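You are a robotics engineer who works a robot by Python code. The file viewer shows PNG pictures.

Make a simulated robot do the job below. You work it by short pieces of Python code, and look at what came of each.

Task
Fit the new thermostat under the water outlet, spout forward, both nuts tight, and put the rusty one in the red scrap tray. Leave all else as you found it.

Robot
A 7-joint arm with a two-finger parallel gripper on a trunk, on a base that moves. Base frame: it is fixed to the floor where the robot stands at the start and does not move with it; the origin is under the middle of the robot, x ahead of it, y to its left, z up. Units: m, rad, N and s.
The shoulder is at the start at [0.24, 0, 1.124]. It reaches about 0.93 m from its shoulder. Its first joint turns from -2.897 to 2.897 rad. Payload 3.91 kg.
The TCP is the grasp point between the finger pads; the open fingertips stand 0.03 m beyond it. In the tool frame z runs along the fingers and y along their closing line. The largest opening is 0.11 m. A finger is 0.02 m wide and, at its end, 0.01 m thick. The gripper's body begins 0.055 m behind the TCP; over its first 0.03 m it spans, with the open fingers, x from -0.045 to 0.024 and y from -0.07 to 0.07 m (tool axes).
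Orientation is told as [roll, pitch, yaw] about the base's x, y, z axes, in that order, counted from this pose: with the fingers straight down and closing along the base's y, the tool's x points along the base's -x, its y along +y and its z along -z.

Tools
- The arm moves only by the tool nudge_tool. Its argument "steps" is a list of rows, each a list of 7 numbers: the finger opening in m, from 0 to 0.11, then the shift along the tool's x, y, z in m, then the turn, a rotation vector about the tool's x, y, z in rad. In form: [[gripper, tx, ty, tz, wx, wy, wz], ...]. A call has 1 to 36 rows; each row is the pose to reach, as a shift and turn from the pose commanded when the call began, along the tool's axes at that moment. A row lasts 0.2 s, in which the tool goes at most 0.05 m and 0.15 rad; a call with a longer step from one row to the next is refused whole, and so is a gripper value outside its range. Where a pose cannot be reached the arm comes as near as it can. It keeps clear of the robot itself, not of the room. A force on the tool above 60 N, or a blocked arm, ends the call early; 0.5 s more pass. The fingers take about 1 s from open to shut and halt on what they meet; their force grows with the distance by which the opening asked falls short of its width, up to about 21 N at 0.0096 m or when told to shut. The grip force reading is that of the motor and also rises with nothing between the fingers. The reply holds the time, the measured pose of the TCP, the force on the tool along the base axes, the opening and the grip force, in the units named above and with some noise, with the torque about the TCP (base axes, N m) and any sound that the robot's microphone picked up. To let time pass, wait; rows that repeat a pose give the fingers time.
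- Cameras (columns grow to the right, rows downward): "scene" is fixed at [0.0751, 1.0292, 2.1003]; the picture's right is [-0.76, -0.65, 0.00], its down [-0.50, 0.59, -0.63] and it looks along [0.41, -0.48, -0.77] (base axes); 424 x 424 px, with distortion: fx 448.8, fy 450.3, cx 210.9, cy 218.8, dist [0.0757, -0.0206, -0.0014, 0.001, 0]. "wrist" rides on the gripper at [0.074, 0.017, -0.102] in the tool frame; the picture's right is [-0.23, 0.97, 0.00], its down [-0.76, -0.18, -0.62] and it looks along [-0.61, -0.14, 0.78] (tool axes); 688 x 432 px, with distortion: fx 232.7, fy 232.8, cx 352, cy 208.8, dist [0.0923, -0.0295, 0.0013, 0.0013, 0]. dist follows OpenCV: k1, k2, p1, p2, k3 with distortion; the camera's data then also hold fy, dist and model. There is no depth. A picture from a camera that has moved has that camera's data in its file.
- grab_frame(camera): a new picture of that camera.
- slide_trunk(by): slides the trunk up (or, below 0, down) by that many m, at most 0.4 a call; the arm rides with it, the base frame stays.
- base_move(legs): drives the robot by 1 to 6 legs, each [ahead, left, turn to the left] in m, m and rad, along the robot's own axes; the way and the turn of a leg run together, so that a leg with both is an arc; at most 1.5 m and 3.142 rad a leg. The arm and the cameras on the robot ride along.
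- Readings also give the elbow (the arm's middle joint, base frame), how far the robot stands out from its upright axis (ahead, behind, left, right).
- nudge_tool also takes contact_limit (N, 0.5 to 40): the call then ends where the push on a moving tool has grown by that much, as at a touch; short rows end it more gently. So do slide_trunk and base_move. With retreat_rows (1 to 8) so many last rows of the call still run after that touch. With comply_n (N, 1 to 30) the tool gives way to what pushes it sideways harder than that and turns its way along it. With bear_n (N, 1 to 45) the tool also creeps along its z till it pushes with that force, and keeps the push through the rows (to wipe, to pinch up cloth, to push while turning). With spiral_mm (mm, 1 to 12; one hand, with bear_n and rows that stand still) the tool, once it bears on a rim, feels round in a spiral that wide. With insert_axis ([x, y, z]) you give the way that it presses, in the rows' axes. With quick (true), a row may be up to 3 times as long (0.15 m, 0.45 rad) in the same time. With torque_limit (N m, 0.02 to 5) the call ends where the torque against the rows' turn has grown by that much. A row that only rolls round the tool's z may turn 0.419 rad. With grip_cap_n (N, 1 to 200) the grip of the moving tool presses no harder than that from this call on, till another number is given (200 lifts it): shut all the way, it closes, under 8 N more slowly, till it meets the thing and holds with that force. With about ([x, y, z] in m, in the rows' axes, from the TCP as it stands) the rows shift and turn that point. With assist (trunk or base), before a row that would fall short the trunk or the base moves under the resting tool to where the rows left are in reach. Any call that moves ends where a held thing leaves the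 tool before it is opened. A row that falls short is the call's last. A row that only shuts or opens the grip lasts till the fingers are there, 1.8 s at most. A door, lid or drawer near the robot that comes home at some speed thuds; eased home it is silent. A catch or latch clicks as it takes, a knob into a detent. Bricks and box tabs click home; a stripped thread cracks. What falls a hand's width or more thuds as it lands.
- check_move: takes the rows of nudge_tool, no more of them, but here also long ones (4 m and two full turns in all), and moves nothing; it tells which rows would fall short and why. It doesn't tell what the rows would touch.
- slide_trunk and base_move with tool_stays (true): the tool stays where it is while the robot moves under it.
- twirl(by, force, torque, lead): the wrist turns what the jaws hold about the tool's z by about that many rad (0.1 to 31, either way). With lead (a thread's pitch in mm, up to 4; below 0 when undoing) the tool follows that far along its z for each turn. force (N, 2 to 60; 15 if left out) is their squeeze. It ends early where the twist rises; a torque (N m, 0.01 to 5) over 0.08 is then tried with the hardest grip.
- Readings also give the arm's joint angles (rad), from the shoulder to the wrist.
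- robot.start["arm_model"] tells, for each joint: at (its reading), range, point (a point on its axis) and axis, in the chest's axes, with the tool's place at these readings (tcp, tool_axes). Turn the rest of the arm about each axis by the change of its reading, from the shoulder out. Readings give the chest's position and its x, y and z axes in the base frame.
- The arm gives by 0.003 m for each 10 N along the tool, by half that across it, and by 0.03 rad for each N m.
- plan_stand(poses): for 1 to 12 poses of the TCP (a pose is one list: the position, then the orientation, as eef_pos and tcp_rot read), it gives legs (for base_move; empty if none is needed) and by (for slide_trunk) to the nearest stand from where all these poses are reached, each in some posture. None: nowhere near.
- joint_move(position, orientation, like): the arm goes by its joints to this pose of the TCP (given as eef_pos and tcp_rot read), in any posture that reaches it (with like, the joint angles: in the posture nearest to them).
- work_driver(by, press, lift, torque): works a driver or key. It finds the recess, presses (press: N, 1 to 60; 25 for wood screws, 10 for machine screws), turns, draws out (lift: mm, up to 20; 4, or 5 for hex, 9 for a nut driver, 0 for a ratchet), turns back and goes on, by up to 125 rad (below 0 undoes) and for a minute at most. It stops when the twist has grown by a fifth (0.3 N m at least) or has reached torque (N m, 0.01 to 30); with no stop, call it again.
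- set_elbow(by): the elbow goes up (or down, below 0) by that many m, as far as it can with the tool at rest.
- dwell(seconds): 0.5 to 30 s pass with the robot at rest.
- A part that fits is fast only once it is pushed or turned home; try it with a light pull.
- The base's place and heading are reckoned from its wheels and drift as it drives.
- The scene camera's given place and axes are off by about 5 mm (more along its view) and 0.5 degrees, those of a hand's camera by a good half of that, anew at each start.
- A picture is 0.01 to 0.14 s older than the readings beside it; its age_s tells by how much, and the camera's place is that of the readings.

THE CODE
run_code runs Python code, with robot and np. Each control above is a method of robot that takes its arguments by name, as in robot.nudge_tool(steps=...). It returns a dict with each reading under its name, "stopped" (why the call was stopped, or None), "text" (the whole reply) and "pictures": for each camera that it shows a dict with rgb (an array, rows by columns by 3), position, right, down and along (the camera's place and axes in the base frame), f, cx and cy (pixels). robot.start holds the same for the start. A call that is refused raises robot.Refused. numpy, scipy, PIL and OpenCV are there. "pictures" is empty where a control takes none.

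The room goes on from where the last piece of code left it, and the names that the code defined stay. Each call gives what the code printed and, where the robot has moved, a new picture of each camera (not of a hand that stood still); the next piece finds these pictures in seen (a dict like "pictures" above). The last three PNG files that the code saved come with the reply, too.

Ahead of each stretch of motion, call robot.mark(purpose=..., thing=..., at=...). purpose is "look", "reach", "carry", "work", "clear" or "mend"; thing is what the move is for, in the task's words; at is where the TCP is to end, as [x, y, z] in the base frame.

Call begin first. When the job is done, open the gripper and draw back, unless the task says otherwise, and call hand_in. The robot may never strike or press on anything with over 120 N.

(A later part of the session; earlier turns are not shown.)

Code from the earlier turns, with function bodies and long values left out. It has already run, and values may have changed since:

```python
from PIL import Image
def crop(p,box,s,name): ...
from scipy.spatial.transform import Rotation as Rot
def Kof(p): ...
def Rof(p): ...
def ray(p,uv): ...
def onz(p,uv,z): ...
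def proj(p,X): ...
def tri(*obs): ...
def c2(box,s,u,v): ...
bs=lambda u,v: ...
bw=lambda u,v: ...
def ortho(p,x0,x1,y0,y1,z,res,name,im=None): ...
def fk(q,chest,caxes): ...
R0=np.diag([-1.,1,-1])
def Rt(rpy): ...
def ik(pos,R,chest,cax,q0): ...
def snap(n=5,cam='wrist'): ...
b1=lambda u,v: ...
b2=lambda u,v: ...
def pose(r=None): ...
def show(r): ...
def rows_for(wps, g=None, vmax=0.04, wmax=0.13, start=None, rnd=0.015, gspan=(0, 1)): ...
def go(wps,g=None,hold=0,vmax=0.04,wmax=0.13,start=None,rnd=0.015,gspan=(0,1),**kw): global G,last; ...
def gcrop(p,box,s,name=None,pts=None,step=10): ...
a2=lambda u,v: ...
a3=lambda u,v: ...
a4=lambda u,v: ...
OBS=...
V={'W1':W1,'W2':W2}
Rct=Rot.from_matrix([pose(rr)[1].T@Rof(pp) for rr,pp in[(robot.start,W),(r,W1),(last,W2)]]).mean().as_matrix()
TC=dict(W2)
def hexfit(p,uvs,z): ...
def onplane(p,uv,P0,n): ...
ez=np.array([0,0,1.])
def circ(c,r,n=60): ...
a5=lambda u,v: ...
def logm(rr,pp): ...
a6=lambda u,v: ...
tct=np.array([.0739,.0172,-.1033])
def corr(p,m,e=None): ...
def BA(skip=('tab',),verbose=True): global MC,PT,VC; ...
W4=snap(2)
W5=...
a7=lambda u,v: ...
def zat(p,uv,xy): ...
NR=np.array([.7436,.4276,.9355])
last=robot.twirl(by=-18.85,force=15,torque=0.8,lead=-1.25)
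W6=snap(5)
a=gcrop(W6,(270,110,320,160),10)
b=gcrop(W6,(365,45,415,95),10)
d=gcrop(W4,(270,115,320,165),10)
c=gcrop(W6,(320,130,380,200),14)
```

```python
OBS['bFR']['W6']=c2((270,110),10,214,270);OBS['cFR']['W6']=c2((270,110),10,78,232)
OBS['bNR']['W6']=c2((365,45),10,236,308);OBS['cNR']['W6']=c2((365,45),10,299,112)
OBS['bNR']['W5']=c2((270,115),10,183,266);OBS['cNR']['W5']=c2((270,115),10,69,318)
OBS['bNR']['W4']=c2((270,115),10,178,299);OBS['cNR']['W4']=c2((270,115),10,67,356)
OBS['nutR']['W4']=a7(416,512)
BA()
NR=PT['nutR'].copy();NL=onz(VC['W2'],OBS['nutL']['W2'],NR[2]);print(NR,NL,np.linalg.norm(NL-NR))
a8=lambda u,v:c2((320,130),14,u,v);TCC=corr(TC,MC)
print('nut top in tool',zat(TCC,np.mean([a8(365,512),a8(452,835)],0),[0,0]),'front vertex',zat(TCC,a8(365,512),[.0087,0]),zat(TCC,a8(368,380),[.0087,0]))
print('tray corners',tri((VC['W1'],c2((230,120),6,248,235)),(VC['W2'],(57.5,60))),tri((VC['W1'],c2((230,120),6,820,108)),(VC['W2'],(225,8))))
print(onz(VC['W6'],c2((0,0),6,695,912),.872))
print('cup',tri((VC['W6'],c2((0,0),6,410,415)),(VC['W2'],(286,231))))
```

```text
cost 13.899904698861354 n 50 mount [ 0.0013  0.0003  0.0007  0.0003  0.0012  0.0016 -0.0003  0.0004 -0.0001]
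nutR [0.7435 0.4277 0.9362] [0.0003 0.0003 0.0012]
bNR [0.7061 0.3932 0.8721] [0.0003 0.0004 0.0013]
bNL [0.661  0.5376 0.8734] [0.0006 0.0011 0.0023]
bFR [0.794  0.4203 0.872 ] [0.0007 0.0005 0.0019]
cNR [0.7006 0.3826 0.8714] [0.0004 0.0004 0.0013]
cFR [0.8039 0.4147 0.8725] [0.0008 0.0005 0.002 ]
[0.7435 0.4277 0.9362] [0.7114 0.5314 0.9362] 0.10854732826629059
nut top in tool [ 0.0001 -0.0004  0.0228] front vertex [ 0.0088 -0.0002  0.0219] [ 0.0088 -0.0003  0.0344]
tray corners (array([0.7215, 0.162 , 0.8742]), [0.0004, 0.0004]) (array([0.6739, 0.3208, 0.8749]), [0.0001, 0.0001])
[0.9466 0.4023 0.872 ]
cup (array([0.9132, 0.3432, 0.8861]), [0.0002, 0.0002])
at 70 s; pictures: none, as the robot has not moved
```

```python
def show(r):
    print({k:r.get(k) for k in('time_s','eef_pos','tcp_rot','contact_force','torque','width','grip_force','joint angles','elbow','stopped')})
    ex=[l for l in r['text'].split('\n') if l.split(':')[0] not in robot.start.keys()]
    if ex: print(ex)
ht=.29;ut=np.array([np.cos(ht),np.sin(ht),0]);vt=np.array([-np.sin(ht),np.cos(ht),0]);T0=np.array([.7215,.162,0])
def tray(a,b,z): return T0+a*ut+b*vt+z*ez
def at(p,z): return np.array([p[0],p[1],z])
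PR=tray(.15,.06,.897);PL=tray(.15,.115,.897)
robot.mark(purpose='carry',thing='right nut',at=PR.tolist())
last=robot.set_elbow(by=0.18);show(last)
G=0.0
p,_=pose()
go([(at(p,.99),1.55),(at(PR,.975)*.85+at(p,.975)*.15,.42),(at(PR,.906),.30)],wmax=.14)
def down(d,step=.0015,lim=2.5,**kw):
    global last
    n=int(np.ceil(abs(d)/step))
    last=robot.nudge_tool(steps=[[G,0,0,d*(i+1)/n,0,0,0] for i in range(n)],contact_limit=lim,**kw);show(last);return last
if not last['stopped']: down(.016)
W7=snap(3);gcrop(W7,(295,115,405,215),8,'b.png')
```

```text
{'time_s': 71.4, 'eef_pos': [0.7426, 0.4292, 0.9681], 'tcp_rot': [0.004, -0.001, 1.58], 'contact_force': [-0.2, 0.5, 1.3], 'torque': [0.04, 0.04, -0.02], 'width': 0.0142, 'grip_force': 21.3, 'joint angles': [-0.726, 1.831, 1.574, 2.175, -1.787, -1.424, -2.719], 'elbow': [0.5672, 0.7397, 1.2204], 'stopped': None}
{'time_s': 74.3, 'eef_pos': [0.8475, 0.2612, 0.9083], 'tcp_rot': [0.003, 0.0, 0.303], 'contact_force': [0.4, 0.4, -0.8], 'torque': [0.01, 0.04, -0.01], 'width': 0.0142, 'grip_force': 20.6, 'joint angles': [-0.152, 1.644, 1.677, 1.665, -1.635, -1.461, -1.517], 'elbow': [0.6909, 0.5837, 1.1477], 'stopped': None}
["joints allow a turn about the tool's z of: [4.363, -1.396]"]
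{'time_s': 76.6, 'eef_pos': [0.8487, 0.2627, 0.897], 'tcp_rot': [0.002, -0.001, 0.306], 'contact_force': [0.6, -0.4, 0.2], 'torque': [-0.02, 0.01, 0.02], 'width': 0.0142, 'grip_force': 21.5, 'joint angles': [-0.15, 1.627, 1.689, 1.663, -1.616, -1.45, -1.518], 'elbow': [0.6885, 0.5857, 1.1434], 'stopped': "stopped in row 9: the force on the tool changed by as much as was asked; the commanded pose now lies on the row's line, as far along as the tool got"}
["joints allow a turn about the tool's z of: [4.363, -1.396]", "stopped in row 9: the force on the tool changed by as much as was asked; the commanded pose now lies on the row's line, as far along as the tool got"]
at 77 s; pictures: scene, wrist, b.png
```

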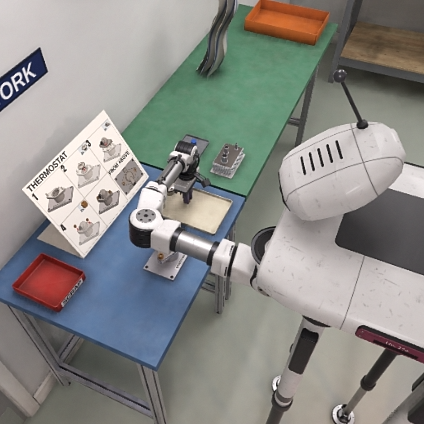

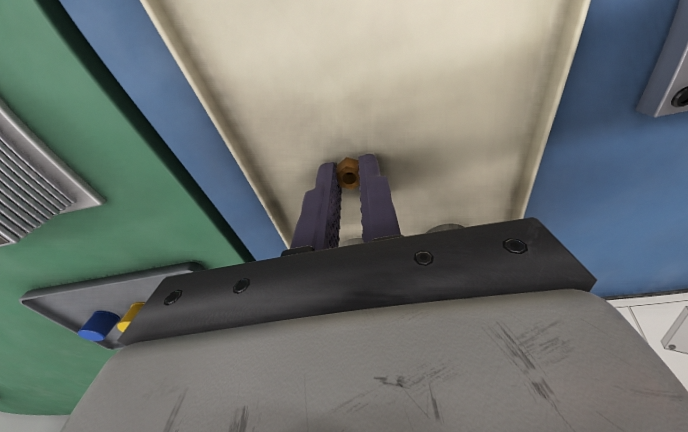

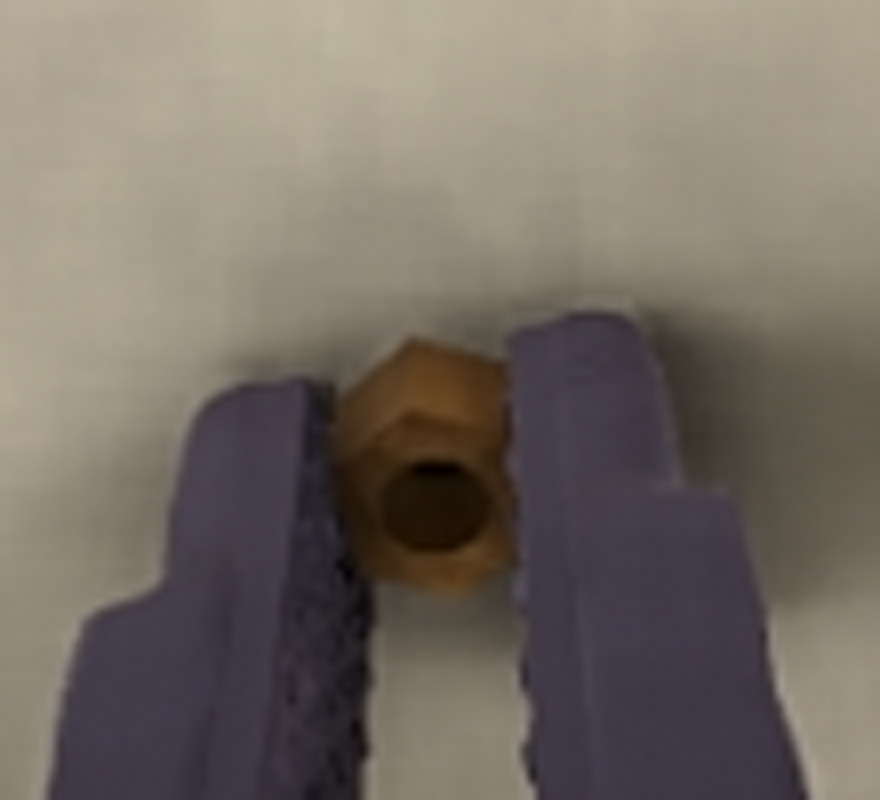

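```python
def tpose(p):
    R=Rof(p)@Rct.T;R=Rot.from_matrix(R).as_matrix();return np.array(p['position'])-R@tct,R
def pose(r=None):
    if r is not None: return np.array(r['eef_pos'],float),Rt(r['tcp_rot'])
    return tpose(robot.grab_frame(camera='wrist')['pictures']['wrist'])
def rpy(R): return Rot.from_matrix(R@R0).as_euler('xyz')
def grip(g,**kw):
    global last,G
    last=robot.nudge_tool(steps=[[g,0,0,0,0,0,0]],**kw);G=g;show(last)
p,R=pose();PRset=(p.copy(),rpy(R));print(PRset)
robot.mark(purpose='clear',thing='right nut',at=at(p,.95).tolist())
grip(.026)
W8=snap(2);gcrop(W8,(295,115,405,215),8,'a.png')
robot.mark(purpose='reach',thing='left nut',at=at(NL,.9565).tolist())
go([(at(p,.96),.3),([.80,.36,1.035],-.4),(at(NL,1.03),-1.6),(at(NL,.974),-1.80)],wmax=.14)
W9=snap(4);gcrop(W9,(295,115,405,215),10,'b.png');print(tpose(W9)[0],rpy(tpose(W9)[1]))
```

```text
(array([0.8498, 0.2615, 0.8967]), array([ 0.0003, -0.0011,  0.3038]))
{'time_s': 77.4, 'eef_pos': [0.8487, 0.2627, 0.897], 'tcp_rot': [0.002, 0.001, 0.298], 'contact_force': [0.5, 0.3, 0.1], 'torque': [-0.02, 0.0, 0.01], 'width': 0.0261, 'grip_force': 0.0, 'joint angles': [-0.15, 1.627, 1.688, 1.663, -1.616, -1.45, -1.508], 'elbow': [0.6885, 0.5857, 1.1434], 'stopped': None}
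['mean force: [-0.17, -0.04, 0.43]', "joints allow a turn about the tool's z of: [4.363, -1.396]"]
{'time_s': 81.5, 'eef_pos': [0.7081, 0.5321, 0.9725], 'tcp_rot': [-0.003, -0.001, -1.795], 'contact_force': [0.2, -0.7, -0.6], 'torque': [0.01, 0.01, -0.01], 'width': 0.0261, 'grip_force': 0.0, 'joint angles': [-1.044, 1.602, 1.447, 2.274, -1.677, -1.646, 0.853], 'elbow': [0.4688, 0.8054, 1.1467], 'stopped': None}
["joints allow a turn about the tool's z of: [2.094, -4.014]"]
[0.7079 0.5318 0.9725] [-0.002  -0.001  -1.7963]
at 81 s; pictures: scene, wrist, a.png, b.png
```

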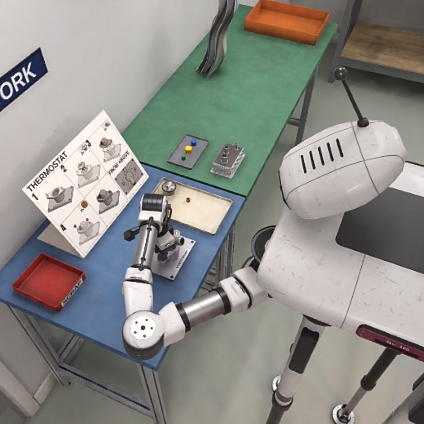

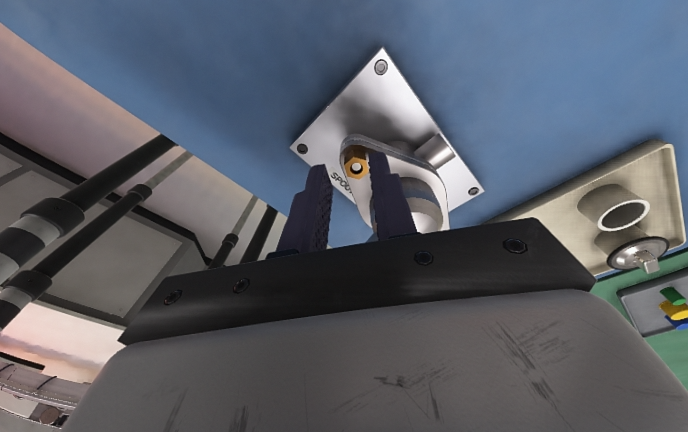

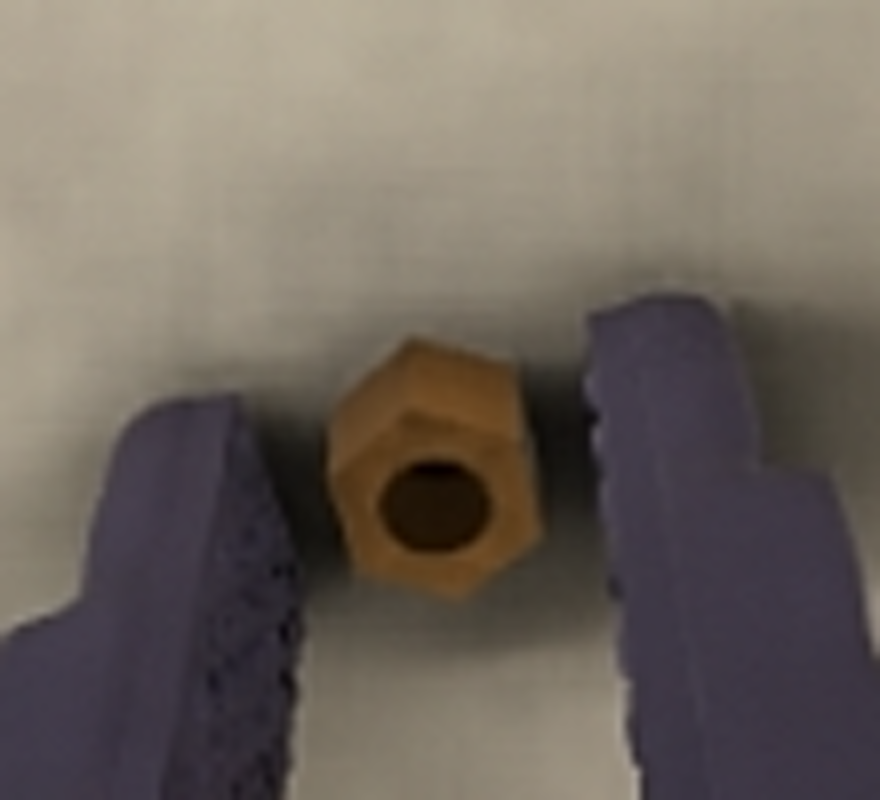

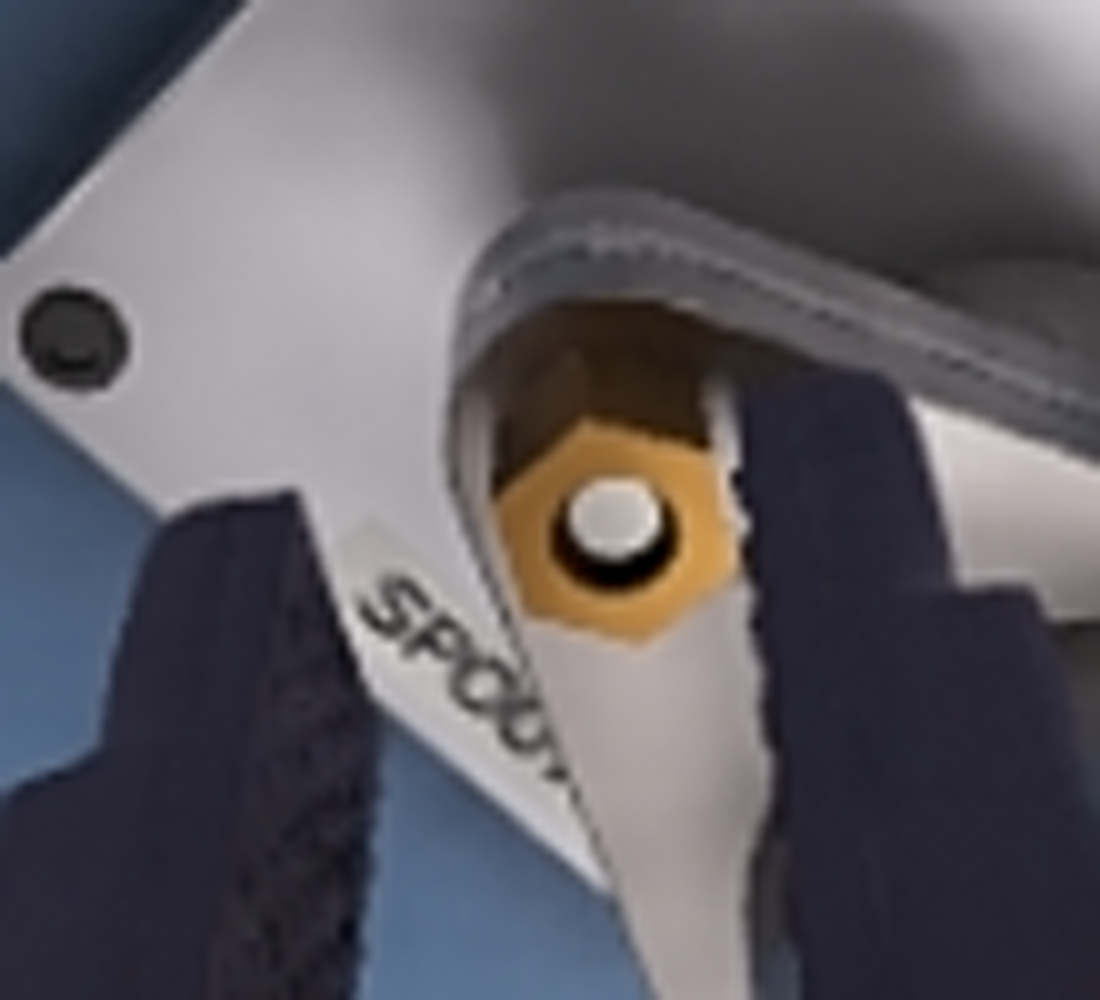

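```python
for w in (W4,W5,W6,W7,W8,W9): print(tpose(w)[0],rpy(tpose(w)[1]))
for i in range(3): print(pose()[0])
V['W9']=W9
OBS['nutL']['W9']=a5(616,533);OBS['bNL']['W9']=a5(75,339)
a=gcrop(W9,(355,40,405,90),10);b=gcrop(W9,(445,165,495,215),10)
Image.fromarray(np.concatenate([a,b],1)).save('a.png')
gcrop(W9,(570,175,688,285),9,'b.png')
```

```text
[0.7451 0.4273 0.955 ] [-0.0018 -0.005  -0.7222]
[0.7442 0.4276 0.9594] [ 0.0074 -0.0168 -0.6856]
[0.7432 0.4281 0.9693] [ 0.0037 -0.0016  1.5796]
[0.8498 0.2615 0.8967] [ 0.0003 -0.0011  0.3038]
[0.8511 0.2595 0.8972] [ 0.0015 -0.0005  0.2952]
[0.7079 0.5318 0.9725] [-0.002  -0.001  -1.7963]
[0.7079 0.5318 0.9725]
[0.7079 0.5318 0.9725]
[0.7079 0.5318 0.9725]
at 81 s; pictures: a.png, b.png
```

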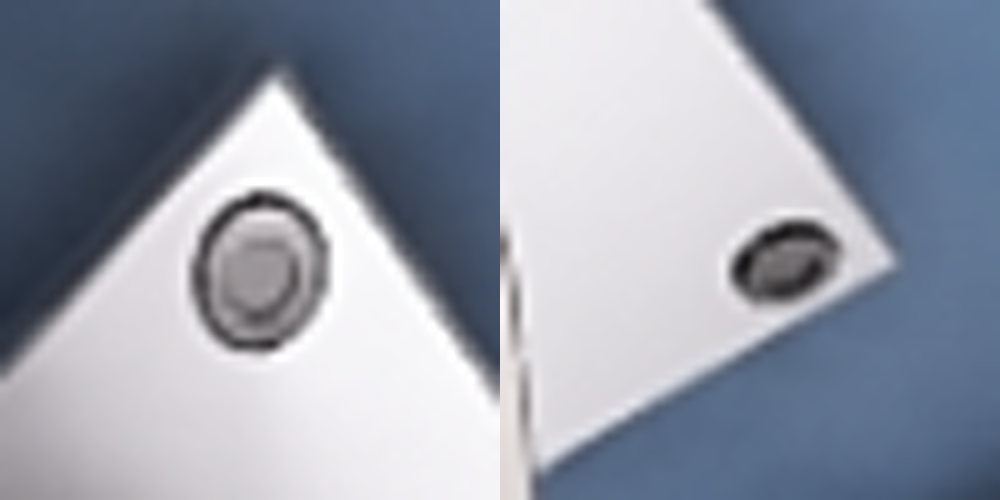

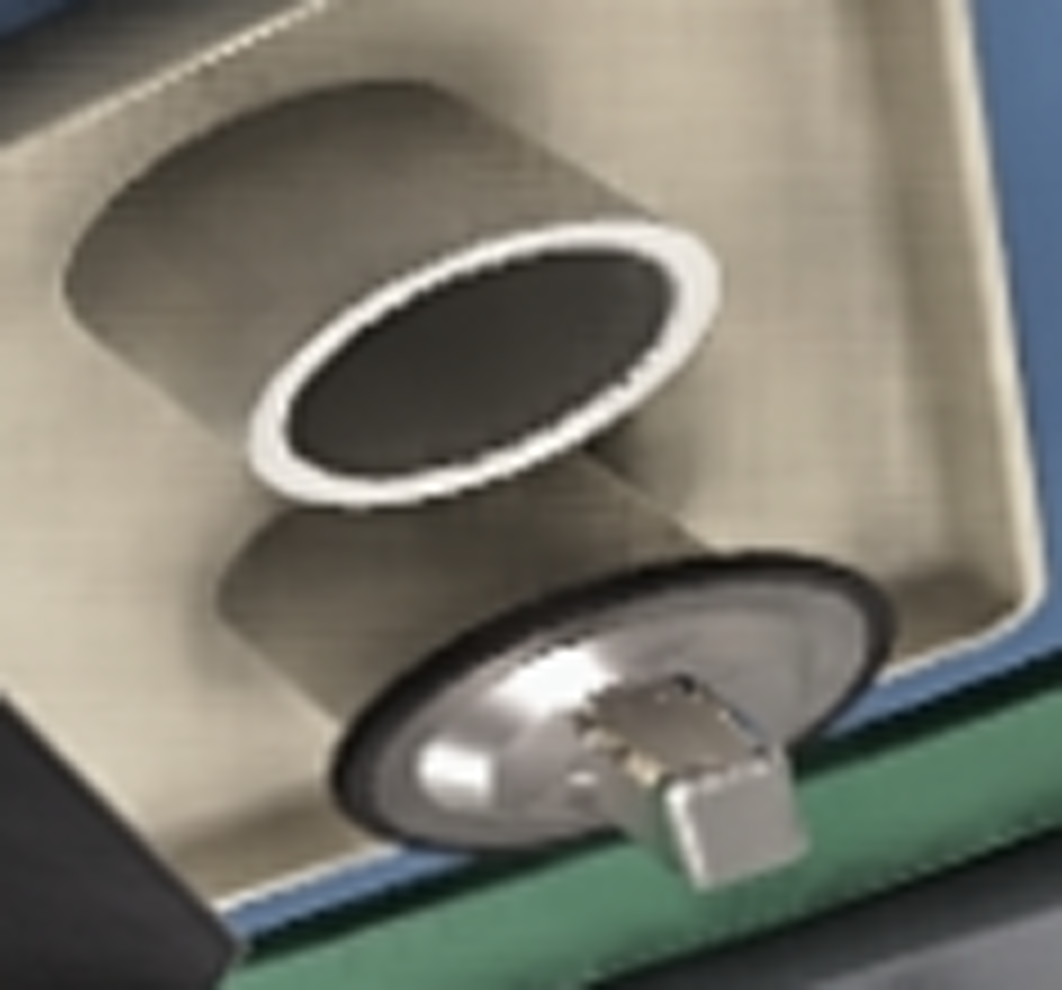

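```python
OBS['bFL']['W9']=c2((355,40),10,260,272);OBS['bFR']['W9']=c2((445,165),10,285,262);OBS['cFR']['W9']=c2((445,165),10,402,264)
BA()
RDG={'W1':([0.606,0.2894,1.1406],[-0.002,0.001,0.294]),'W2':([0.7472,0.4263,1.0303],[0.002,0,0.291]),'W3':([0.7453,0.4266,0.974],[-0.001,0.004,-0.679]),'W4':([0.7449,0.4279,0.9564],[-0.002,-0.003,-0.722]),'W5':([0.7424,0.4271,0.9587],[0.008,-0.017,-0.683]),'W6':([0.7424,0.4292,0.9682],[0.002,-0.001,1.58]),'W9':([0.7081,0.5321,0.9725],[-0.003,-0.001,-1.795])}
RAW=dict(V)
def fuse(p,pos,rot,w=.8,wr=.5):
    pc,Rc=tpose(p);R=Rot.from_matrix([Rt(rot),Rc]).mean([wr,1-wr]).as_matrix();t=w*np.array(pos)+(1-w)*pc
    q=dict(p);Rr=R@Rct;q.update(position=t+R@tct,right=Rr[:,0],down=Rr[:,1],along=Rr[:,2]);return q
for w,wr in[(1,.5),(.75,.5)]:
    V={n:fuse(RAW[n],*RDG[n],w,wr) for n in RAW};print(w,wr);BA()
```

```text
cost 16.28840919643105 n 58 mount [ 0.0011  0.0003  0.001   0.0005  0.0017  0.0029 -0.0003  0.0003 -0.0001]
nutR [0.7435 0.4276 0.9362] [0.0003 0.0003 0.0012]
bNR [0.7062 0.3933 0.8723] [0.0003 0.0003 0.0012]
bNL [0.6614 0.5375 0.8733] [0.0004 0.0004 0.0013]
bFR [0.7935 0.4201 0.8727] [0.0004 0.0004 0.0013]
bFL [0.7487 0.5644 0.873 ] [0.0004 0.0004 0.0014]
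cNR [0.7007 0.3827 0.8715] [0.0003 0.0004 0.0012]
cFR [0.8037 0.4146 0.8726] [0.0004 0.0004 0.0013]
nutL [0.7115 0.5302 0.9377] [0.0003 0.0004 0.0011]
1 0.5
cost 20.29964730754543 n 58 mount [ 0.0013  0.0008  0.0012  0.0044  0.0003  0.0046 -0.0003  0.0003  0.0001]
nutR [0.7432 0.4278 0.9364] [0.0003 0.0003 0.0012]
bNR [0.7055 0.3937 0.8723] [0.0003 0.0003 0.0013]
bNL [0.6611 0.5383 0.8731] [0.0004 0.0005 0.0013]
bFR [0.793  0.4204 0.872 ] [0.0004 0.0004 0.0013]
bFL [0.7486 0.5649 0.8727] [0.0004 0.0004 0.0014]
cNR [0.7    0.3832 0.8715] [0.0003 0.0004 0.0012]
cFR [0.8031 0.4149 0.8719] [0.0004 0.0004 0.0013]
nutL [0.7114 0.5307 0.9379] [0.0003 0.0004 0.0011]
0.75 0.5
cost 16.80750591732192 n 58 mount [ 0.0013  0.0006  0.0011  0.0034  0.0008  0.0042 -0.0003  0.0003  0.0001]
nutR [0.7433 0.4278 0.9363] [0.0003 0.0003 0.0012]
bNR [0.7057 0.3936 0.8723] [0.0003 0.0003 0.0013]
bNL [0.6612 0.5381 0.8732] [0.0004 0.0005 0.0013]
bFR [0.7931 0.4203 0.8721] [0.0004 0.0004 0.0013]
bFL [0.7486 0.5648 0.8728] [0.0004 0.0004 0.0014]
cNR [0.7001 0.3831 0.8715] [0.0003 0.0004 0.0012]
cFR [0.8033 0.4148 0.8721] [0.0004 0.0004 0.0013]
nutL [0.7115 0.5306 0.9378] [0.0003 0.0004 0.0011]
at 81 s; pictures: none, as the robot has not moved
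```

```python
def pose(r=None):
    if r is not None: return np.array(r['eef_pos'],float),Rt(r['tcp_rot'])
    return tpose(fuse(robot.grab_frame(camera='wrist')['pictures']['wrist'],last['eef_pos'],last['tcp_rot'],.65,.5))
def look(n=3): return fuse(snap(n),last['eef_pos'],last['tcp_rot'],.65,.5)
NR=PT['nutR'].copy();NL=PT['nutL'].copy();TCC=corr(TC,MC)
go([(at(NL,.968),-1.80),(at(NL,.9568),-1.80)],contact_limit=6,vmax=.008,rnd=.002)
W10=look(2);gcrop(W10,(295,115,405,215),8,'a.png',proj(TCC,[[0,0,.02]]))
if not last['stopped'] and np.linalg.norm(np.array(last['eef_pos'])[:2]-NL[:2])<.002:
    robot.mark(purpose='work',thing='left nut',at=at(NL,.968).tolist())
    last=robot.twirl(by=-31,force=18,torque=0.8,lead=-1.25);show(last)
    W11=look(3);gcrop(W11,(295,115,405,215),8,'b.png')
```

```text
{'time_s': 82.8, 'eef_pos': [0.7113, 0.5307, 0.9568], 'tcp_rot': [-0.002, -0.001, -1.803], 'contact_force': [-0.3, 0.0, -0.4], 'torque': [0.01, 0.05, -0.02], 'width': 0.0261, 'grip_force': 0.1, 'joint angles': [-1.033, 1.581, 1.484, 2.265, -1.637, -1.63, 0.86], 'elbow': [0.4702, 0.802, 1.1389], 'stopped': None}
["joints allow a turn about the tool's z of: [2.094, -3.84]"]
{'time_s': 136.0, 'eef_pos': [0.7122, 0.5301, 0.9675], 'tcp_rot': [-0.007, -0.002, 1.684], 'contact_force': [-0.3, -0.3, 0.3], 'torque': [0.0, 0.01, -0.02], 'width': 0.0144, 'grip_force': 15.8, 'joint angles': [-0.981, 1.323, 1.316, 2.271, -1.531, -1.923, -2.639], 'elbow': [0.4834, 0.7865, 1.0499], 'stopped': 'it has come off its thread and is still held'}
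['fingers rolled: -25.482', 'strokes: 9']
at 136 s; pictures: scene, wrist, a.png, b.png
```

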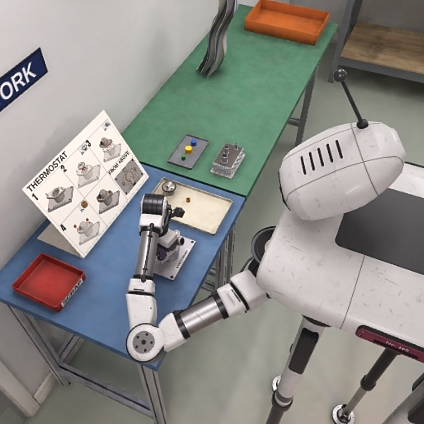

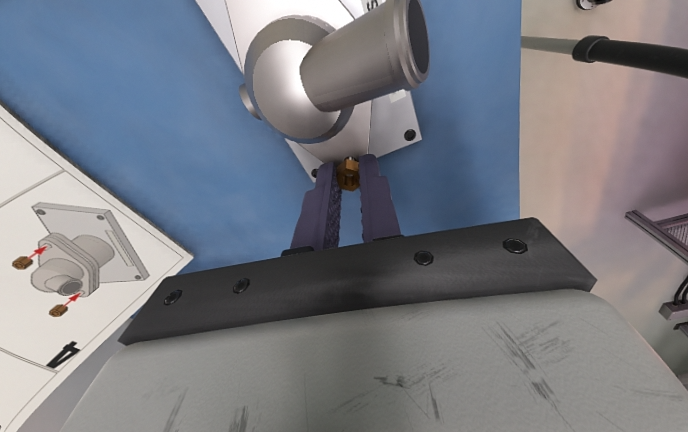

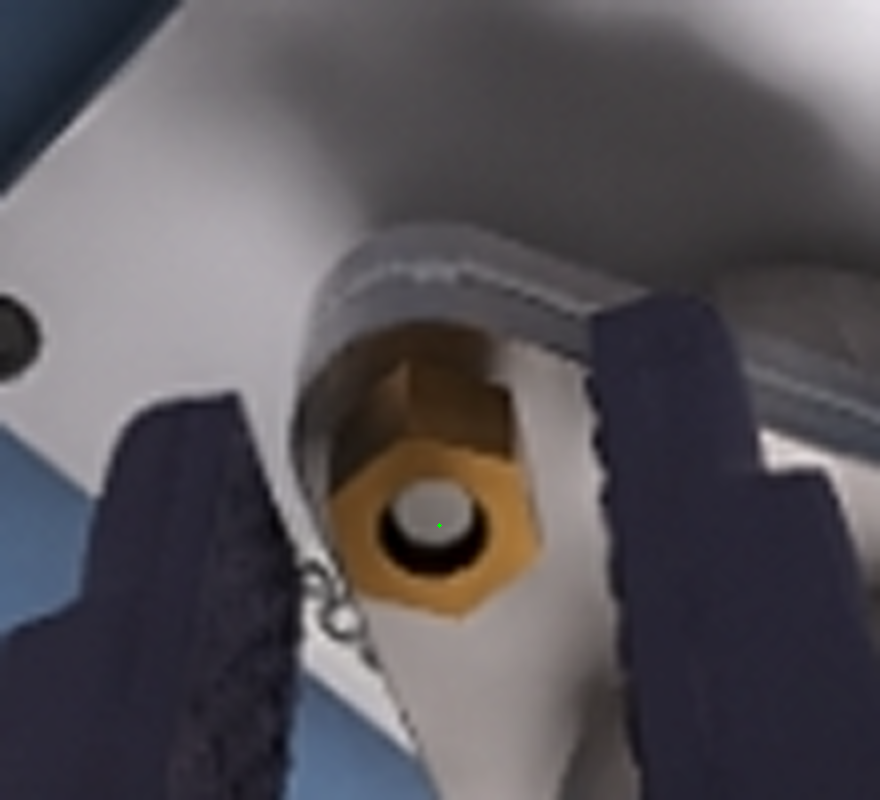

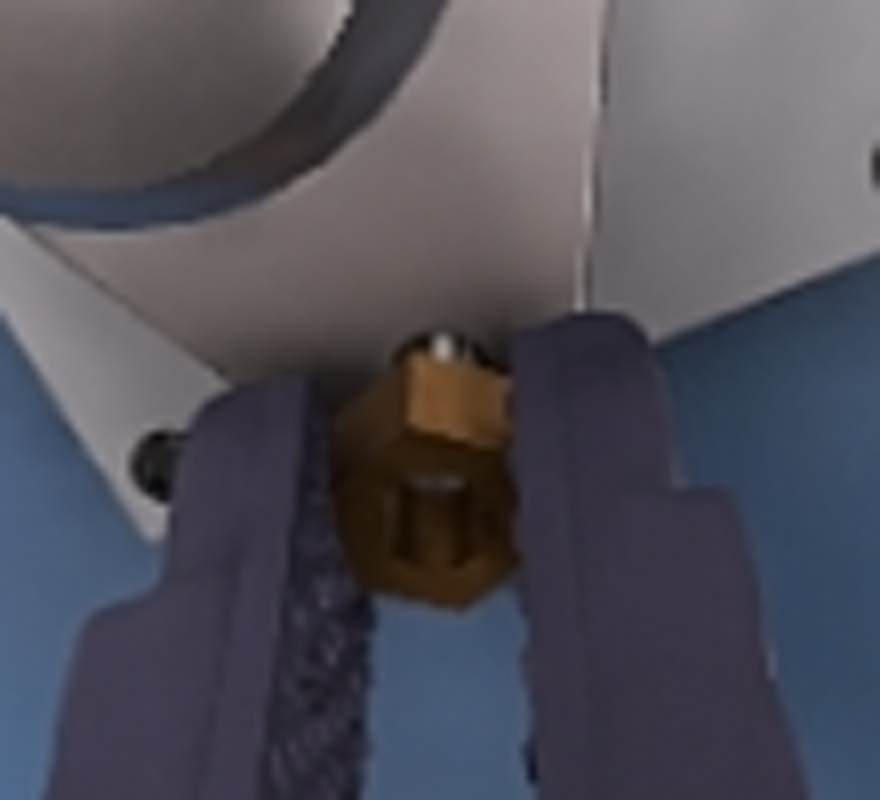

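```python
robot.mark(purpose='carry',thing='left nut',at=at(PL,.8955).tolist())
last=robot.set_elbow(by=0.18);show(last)
G=0.0
p,_=pose()
go([(at(p,1.025),1.62),([.78,.43,1.025],1.0),(at(PL,.975),.36),(at(PL,.903),.30)],wmax=.14)
if not last['stopped']: down(.014)
W12=look(3);gcrop(W12,(295,115,405,215),8,'b.png')
```

```text
{'time_s': 137.4, 'eef_pos': [0.7121, 0.53, 0.9675], 'tcp_rot': [-0.007, -0.004, 1.684], 'contact_force': [-0.3, 0.0, 0.0], 'torque': [-0.01, 0.03, -0.01], 'width': 0.0144, 'grip_force': 15.7, 'joint angles': [-1.047, 1.834, 1.566, 2.271, -1.768, -1.407, -2.599], 'elbow': [0.4628, 0.7923, 1.222], 'stopped': None}
{'time_s': 140.6, 'eef_pos': [0.8316, 0.3151, 0.903], 'tcp_rot': [0.0, 0.0, 0.304], 'contact_force': [0.1, 0.3, -0.2], 'torque': [0.0, 0.01, 0.02], 'width': 0.0144, 'grip_force': 16.0, 'joint angles': [-0.307, 1.656, 1.689, 1.803, -1.628, -1.435, -1.496], 'elbow': [0.6675, 0.6349, 1.1564], 'stopped': None}
["joints allow a turn about the tool's z of: [4.363, -1.571]"]
{'time_s': 142.7, 'eef_pos': [0.8327, 0.3165, 0.8952], 'tcp_rot': [0.0, 0.0, 0.304], 'contact_force': [0.2, 0.3, 0.5], 'torque': [-0.02, 0.03, 0.0], 'width': 0.0144, 'grip_force': 15.5, 'joint angles': [-0.304, 1.644, 1.7, 1.798, -1.614, -1.429, -1.496], 'elbow': [0.6687, 0.632, 1.151], 'stopped': "stopped in row 8: the force on the tool changed by as much as was asked; the commanded pose now lies on the row's line, as far along as the tool got"}
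["joints allow a turn about the tool's z of: [4.363, -1.571]", "stopped in row 8: the force on the tool changed by as much as was asked; the commanded pose now lies on the row's line, as far along as the tool got"]
at 143 s; pictures: scene, wrist, b.png
```

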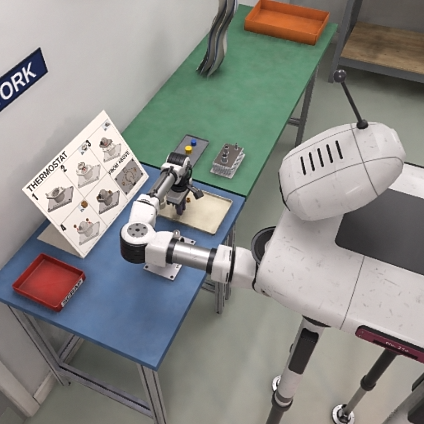

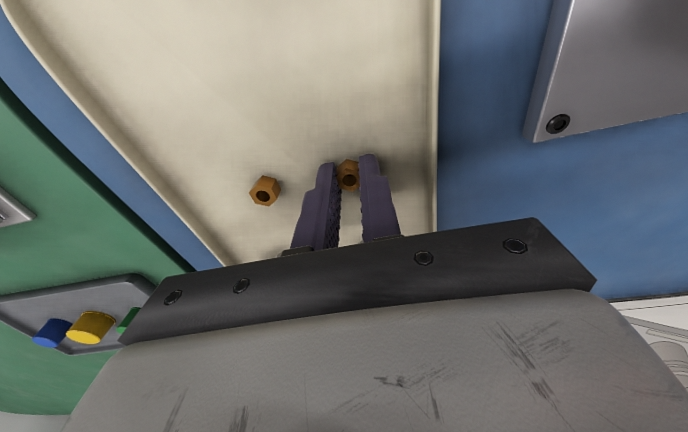

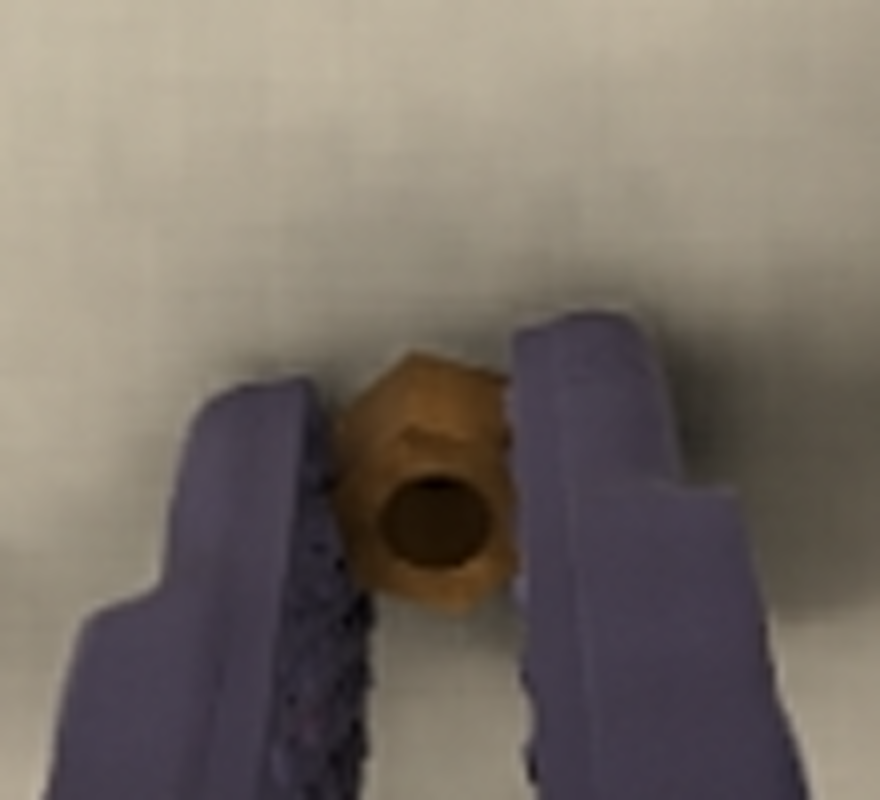

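```python
p,R=pose();PLset=(p.copy(),rpy(R));print(PLset)
robot.mark(purpose='clear',thing='left nut',at=at(p,.95).tolist())
grip(.026)
W13=look(2);gcrop(W13,(295,115,405,215),6,'a.png')
C=(NR+NL)/2;h=.301;u=np.array([np.cos(h),np.sin(h),0]);v=np.array([-np.sin(h),np.cos(h),0]);print(C)
robot.mark(purpose='reach',thing='water outlet',at=at(C,.957).tolist())
go([(at(p,.97),h),(at(C*.6+p*.4,1.025),h),(at(C,1.015),h),(at(C,.998),h)],g=.068,gspan=(.25,1))
W14=look(4);gcrop(W14,(220,40,480,240),5,'b.png')
```

```text
(array([0.8329, 0.3159, 0.8951]), array([-0.0011, -0.0008,  0.3039]))
{'time_s': 143.7, 'eef_pos': [0.8327, 0.3165, 0.8952], 'tcp_rot': [0.0, 0.0, 0.304], 'contact_force': [0.0, -0.1, -0.3], 'torque': [0.01, -0.01, -0.01], 'width': 0.0262, 'grip_force': 0.1, 'joint angles': [-0.304, 1.644, 1.7, 1.798, -1.614, -1.429, -1.496], 'elbow': [0.6687, 0.632, 1.151], 'stopped': None}
['mean force: [-0.05, -0.01, 0.33]', "joints allow a turn about the tool's z of: [4.363, -1.571]"]
[0.7274 0.4792 0.9371]
{'time_s': 145.9, 'eef_pos': [0.7273, 0.48, 0.9971], 'tcp_rot': [-0.004, -0.004, 0.304], 'contact_force': [0.8, -0.6, 0.6], 'torque': [0.0, 0.0, 0.01], 'width': 0.0683, 'grip_force': 0.1, 'joint angles': [-0.892, 1.742, 1.438, 2.222, -1.785, -1.569, -1.353], 'elbow': [0.5158, 0.773, 1.1951], 'stopped': None}
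["joints allow a turn about the tool's z of: [4.363, -1.745]"]
at 146 s; pictures: scene, wrist, a.png, b.png
```

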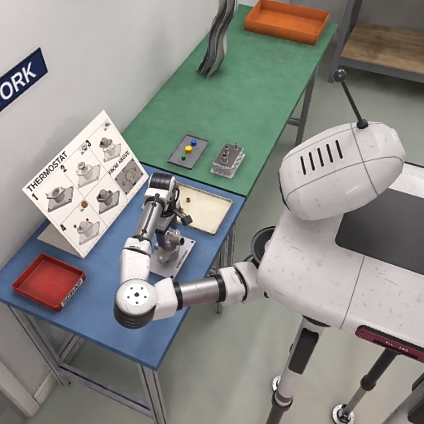

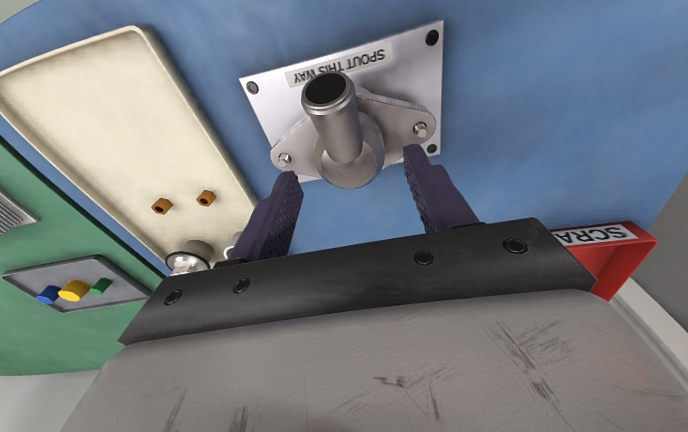

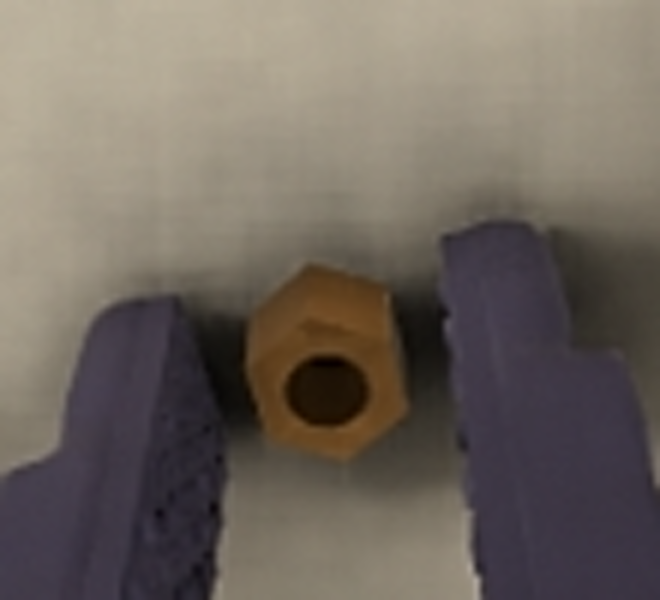

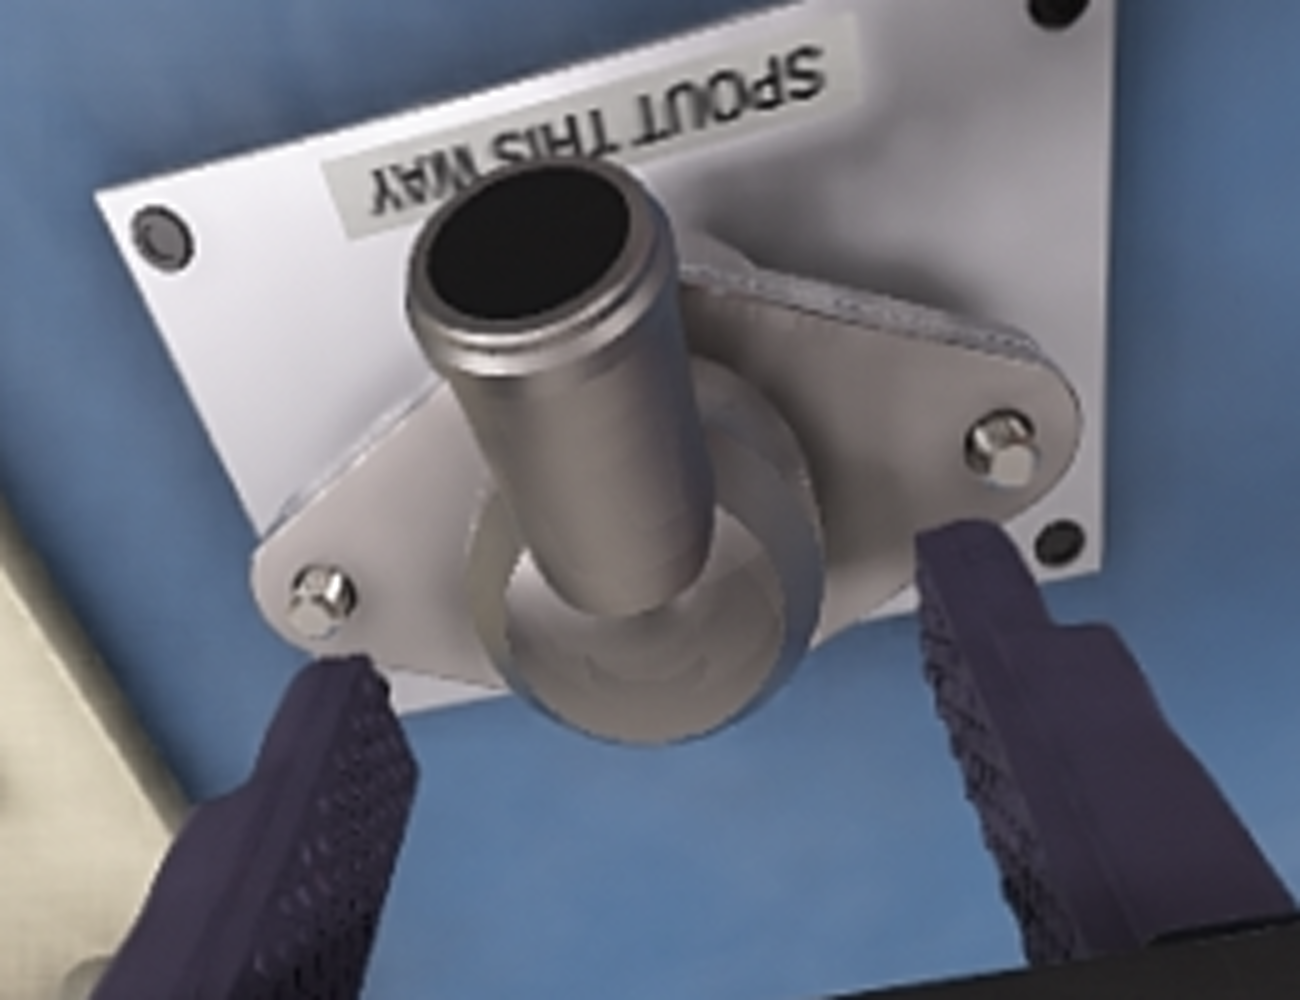

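```python
a9=lambda u,v:c2((220,40),5,u,v);q=corr(W14,MC)
print(zat(q,a9(325,594),NR),zat(q,a9(1001,443),NL),zat(q,a9(312,616),NR),zat(q,a9(1012,465),NL))
go([(at(C,.9572),h)],vmax=.02,contact_limit=6)
W15=look(3);gcrop(W15,(220,80,480,260),4,'a.png')
grip(0.0,grip_cap_n=200)
W16=look(4);gcrop(W16,(220,80,480,260),5,'b.png');SEAT=pose();print(SEAT[0],rpy(SEAT[1]))
```

```text
[0.7431 0.4275 0.9253] [0.7115 0.5306 0.9249] [0.743  0.4272 0.9332] [0.7117 0.5303 0.9332]
{'time_s': 148.0, 'eef_pos': [0.7279, 0.4782, 0.9574], 'tcp_rot': [0.009, 0.001, 0.298], 'contact_force': [-0.8, 1.0, -0.2], 'torque': [-0.03, 0.02, 0.02], 'width': 0.0683, 'grip_force': 0.0, 'joint angles': [-0.876, 1.693, 1.531, 2.234, -1.693, -1.534, -1.361], 'elbow': [0.5227, 0.7779, 1.1759], 'stopped': None}
["joints allow a turn about the tool's z of: [4.363, -1.745]"]
{'time_s': 149.0, 'eef_pos': [0.7279, 0.4781, 0.9573], 'tcp_rot': [0.008, 0.002, 0.295], 'contact_force': [0.7, -0.2, -0.5], 'torque': [0.07, 0.04, -0.04], 'width': 0.0516, 'grip_force': 21.0, 'joint angles': [-0.876, 1.693, 1.531, 2.234, -1.693, -1.534, -1.361], 'elbow': [0.5227, 0.7779, 1.1759], 'stopped': None}
['mean force: [-0.1, -0.01, 0.21]', "joints allow a turn about the tool's z of: [4.363, -1.745]"]
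[0.7279 0.4784 0.9573] [0.0071 0.0014 0.295 ]
at 149 s; pictures: scene, wrist, a.png, b.png
```

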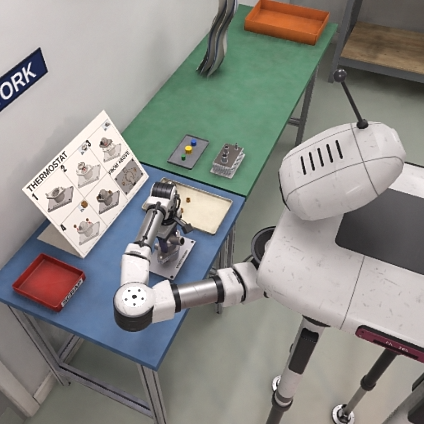

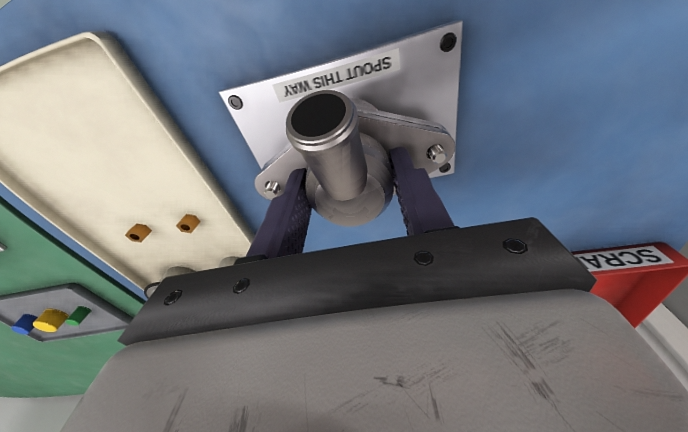

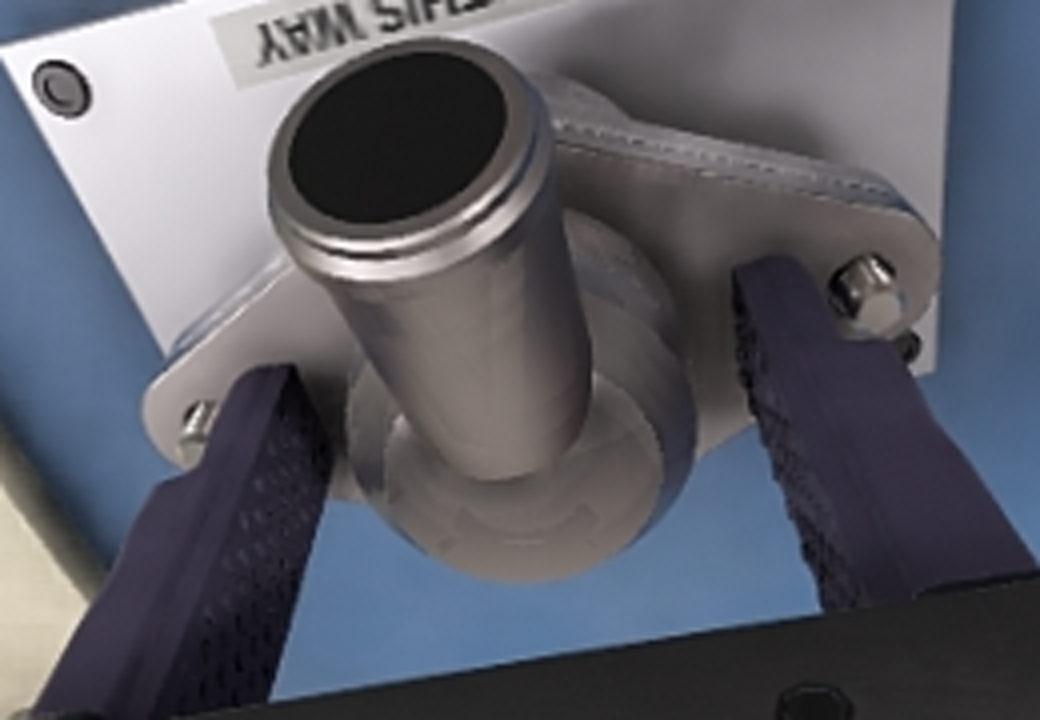

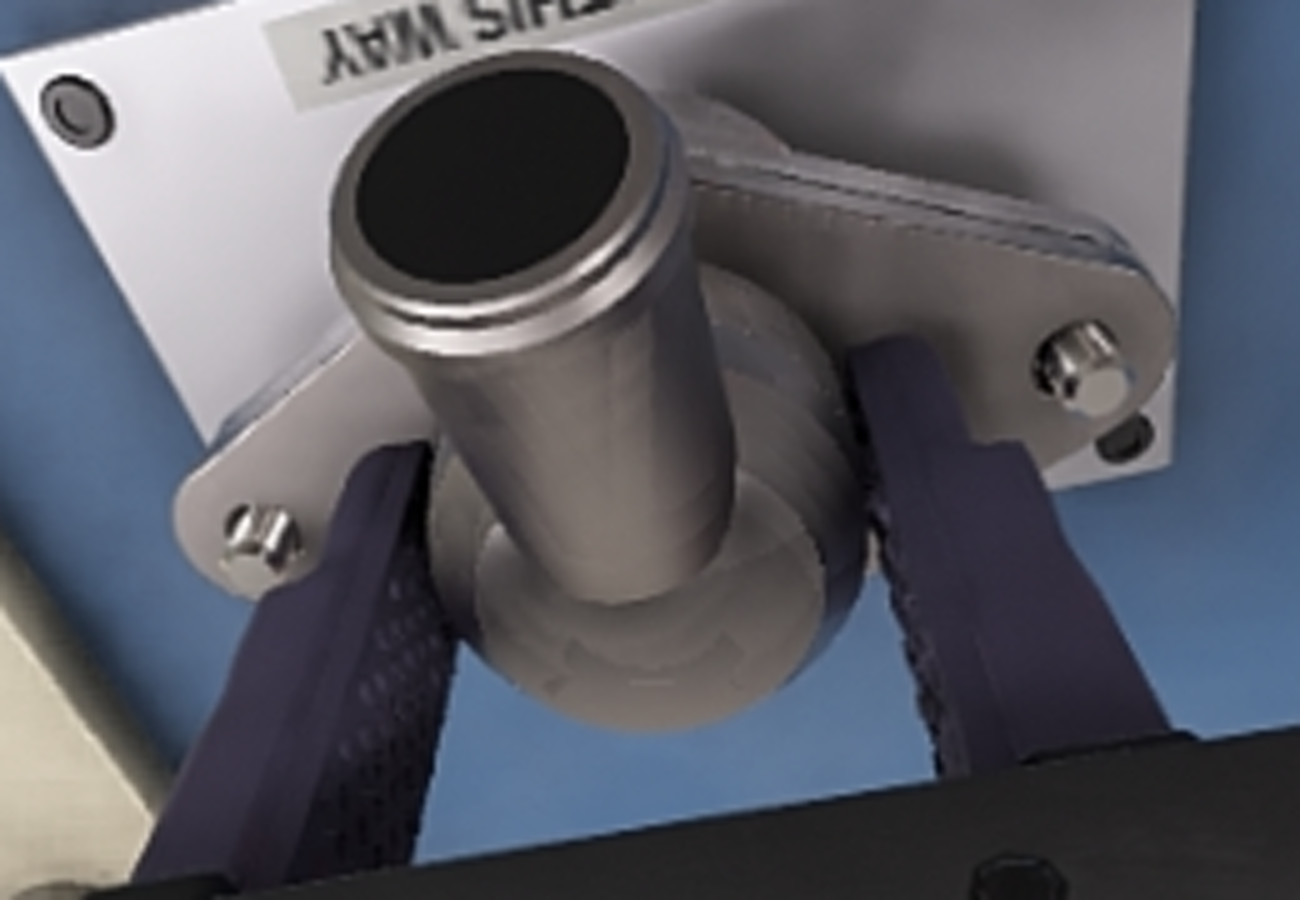

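```python
PO=tray(.07,.083,.903)
robot.mark(purpose='carry',thing='water outlet',at=PO.tolist())
p,R=SEAT
go([(at(p,.982),None)],vmax=.005,contact_limit=10)
if not last['stopped']:
    go([(at(p,1.022),None),(at(PO,1.015),.29),(at(PO,.915),.29)],vmax=.035)
W17=look(3);gcrop(W17,(200,60,500,260),4,'b.png')
```

```text
{'time_s': 150.7, 'eef_pos': [0.7272, 0.4799, 0.9822], 'tcp_rot': [0.008, 0.002, 0.295], 'contact_force': [0.2, -0.3, -1.6], 'torque': [0.02, -0.01, -0.01], 'width': 0.0516, 'grip_force': 21.4, 'joint angles': [-0.881, 1.728, 1.471, 2.225, -1.756, -1.559, -1.353], 'elbow': [0.5204, 0.7737, 1.1896], 'stopped': None}
["joints allow a turn about the tool's z of: [4.363, -1.745]"]
{'time_s': 153.5, 'eef_pos': [0.7637, 0.2611, 0.9165], 'tcp_rot': [-0.007, 0.006, 0.289], 'contact_force': [-0.2, 0.5, -2.2], 'torque': [-0.01, 0.0, 0.0], 'width': 0.0516, 'grip_force': 20.9, 'joint angles': [-0.234, 1.705, 1.681, 1.967, -1.658, -1.41, -1.714], 'elbow': [0.678, 0.6061, 1.1757], 'stopped': None}
["joints allow a turn about the tool's z of: [4.712, -1.396]"]
at 153 s; pictures: scene, wrist, b.png
```

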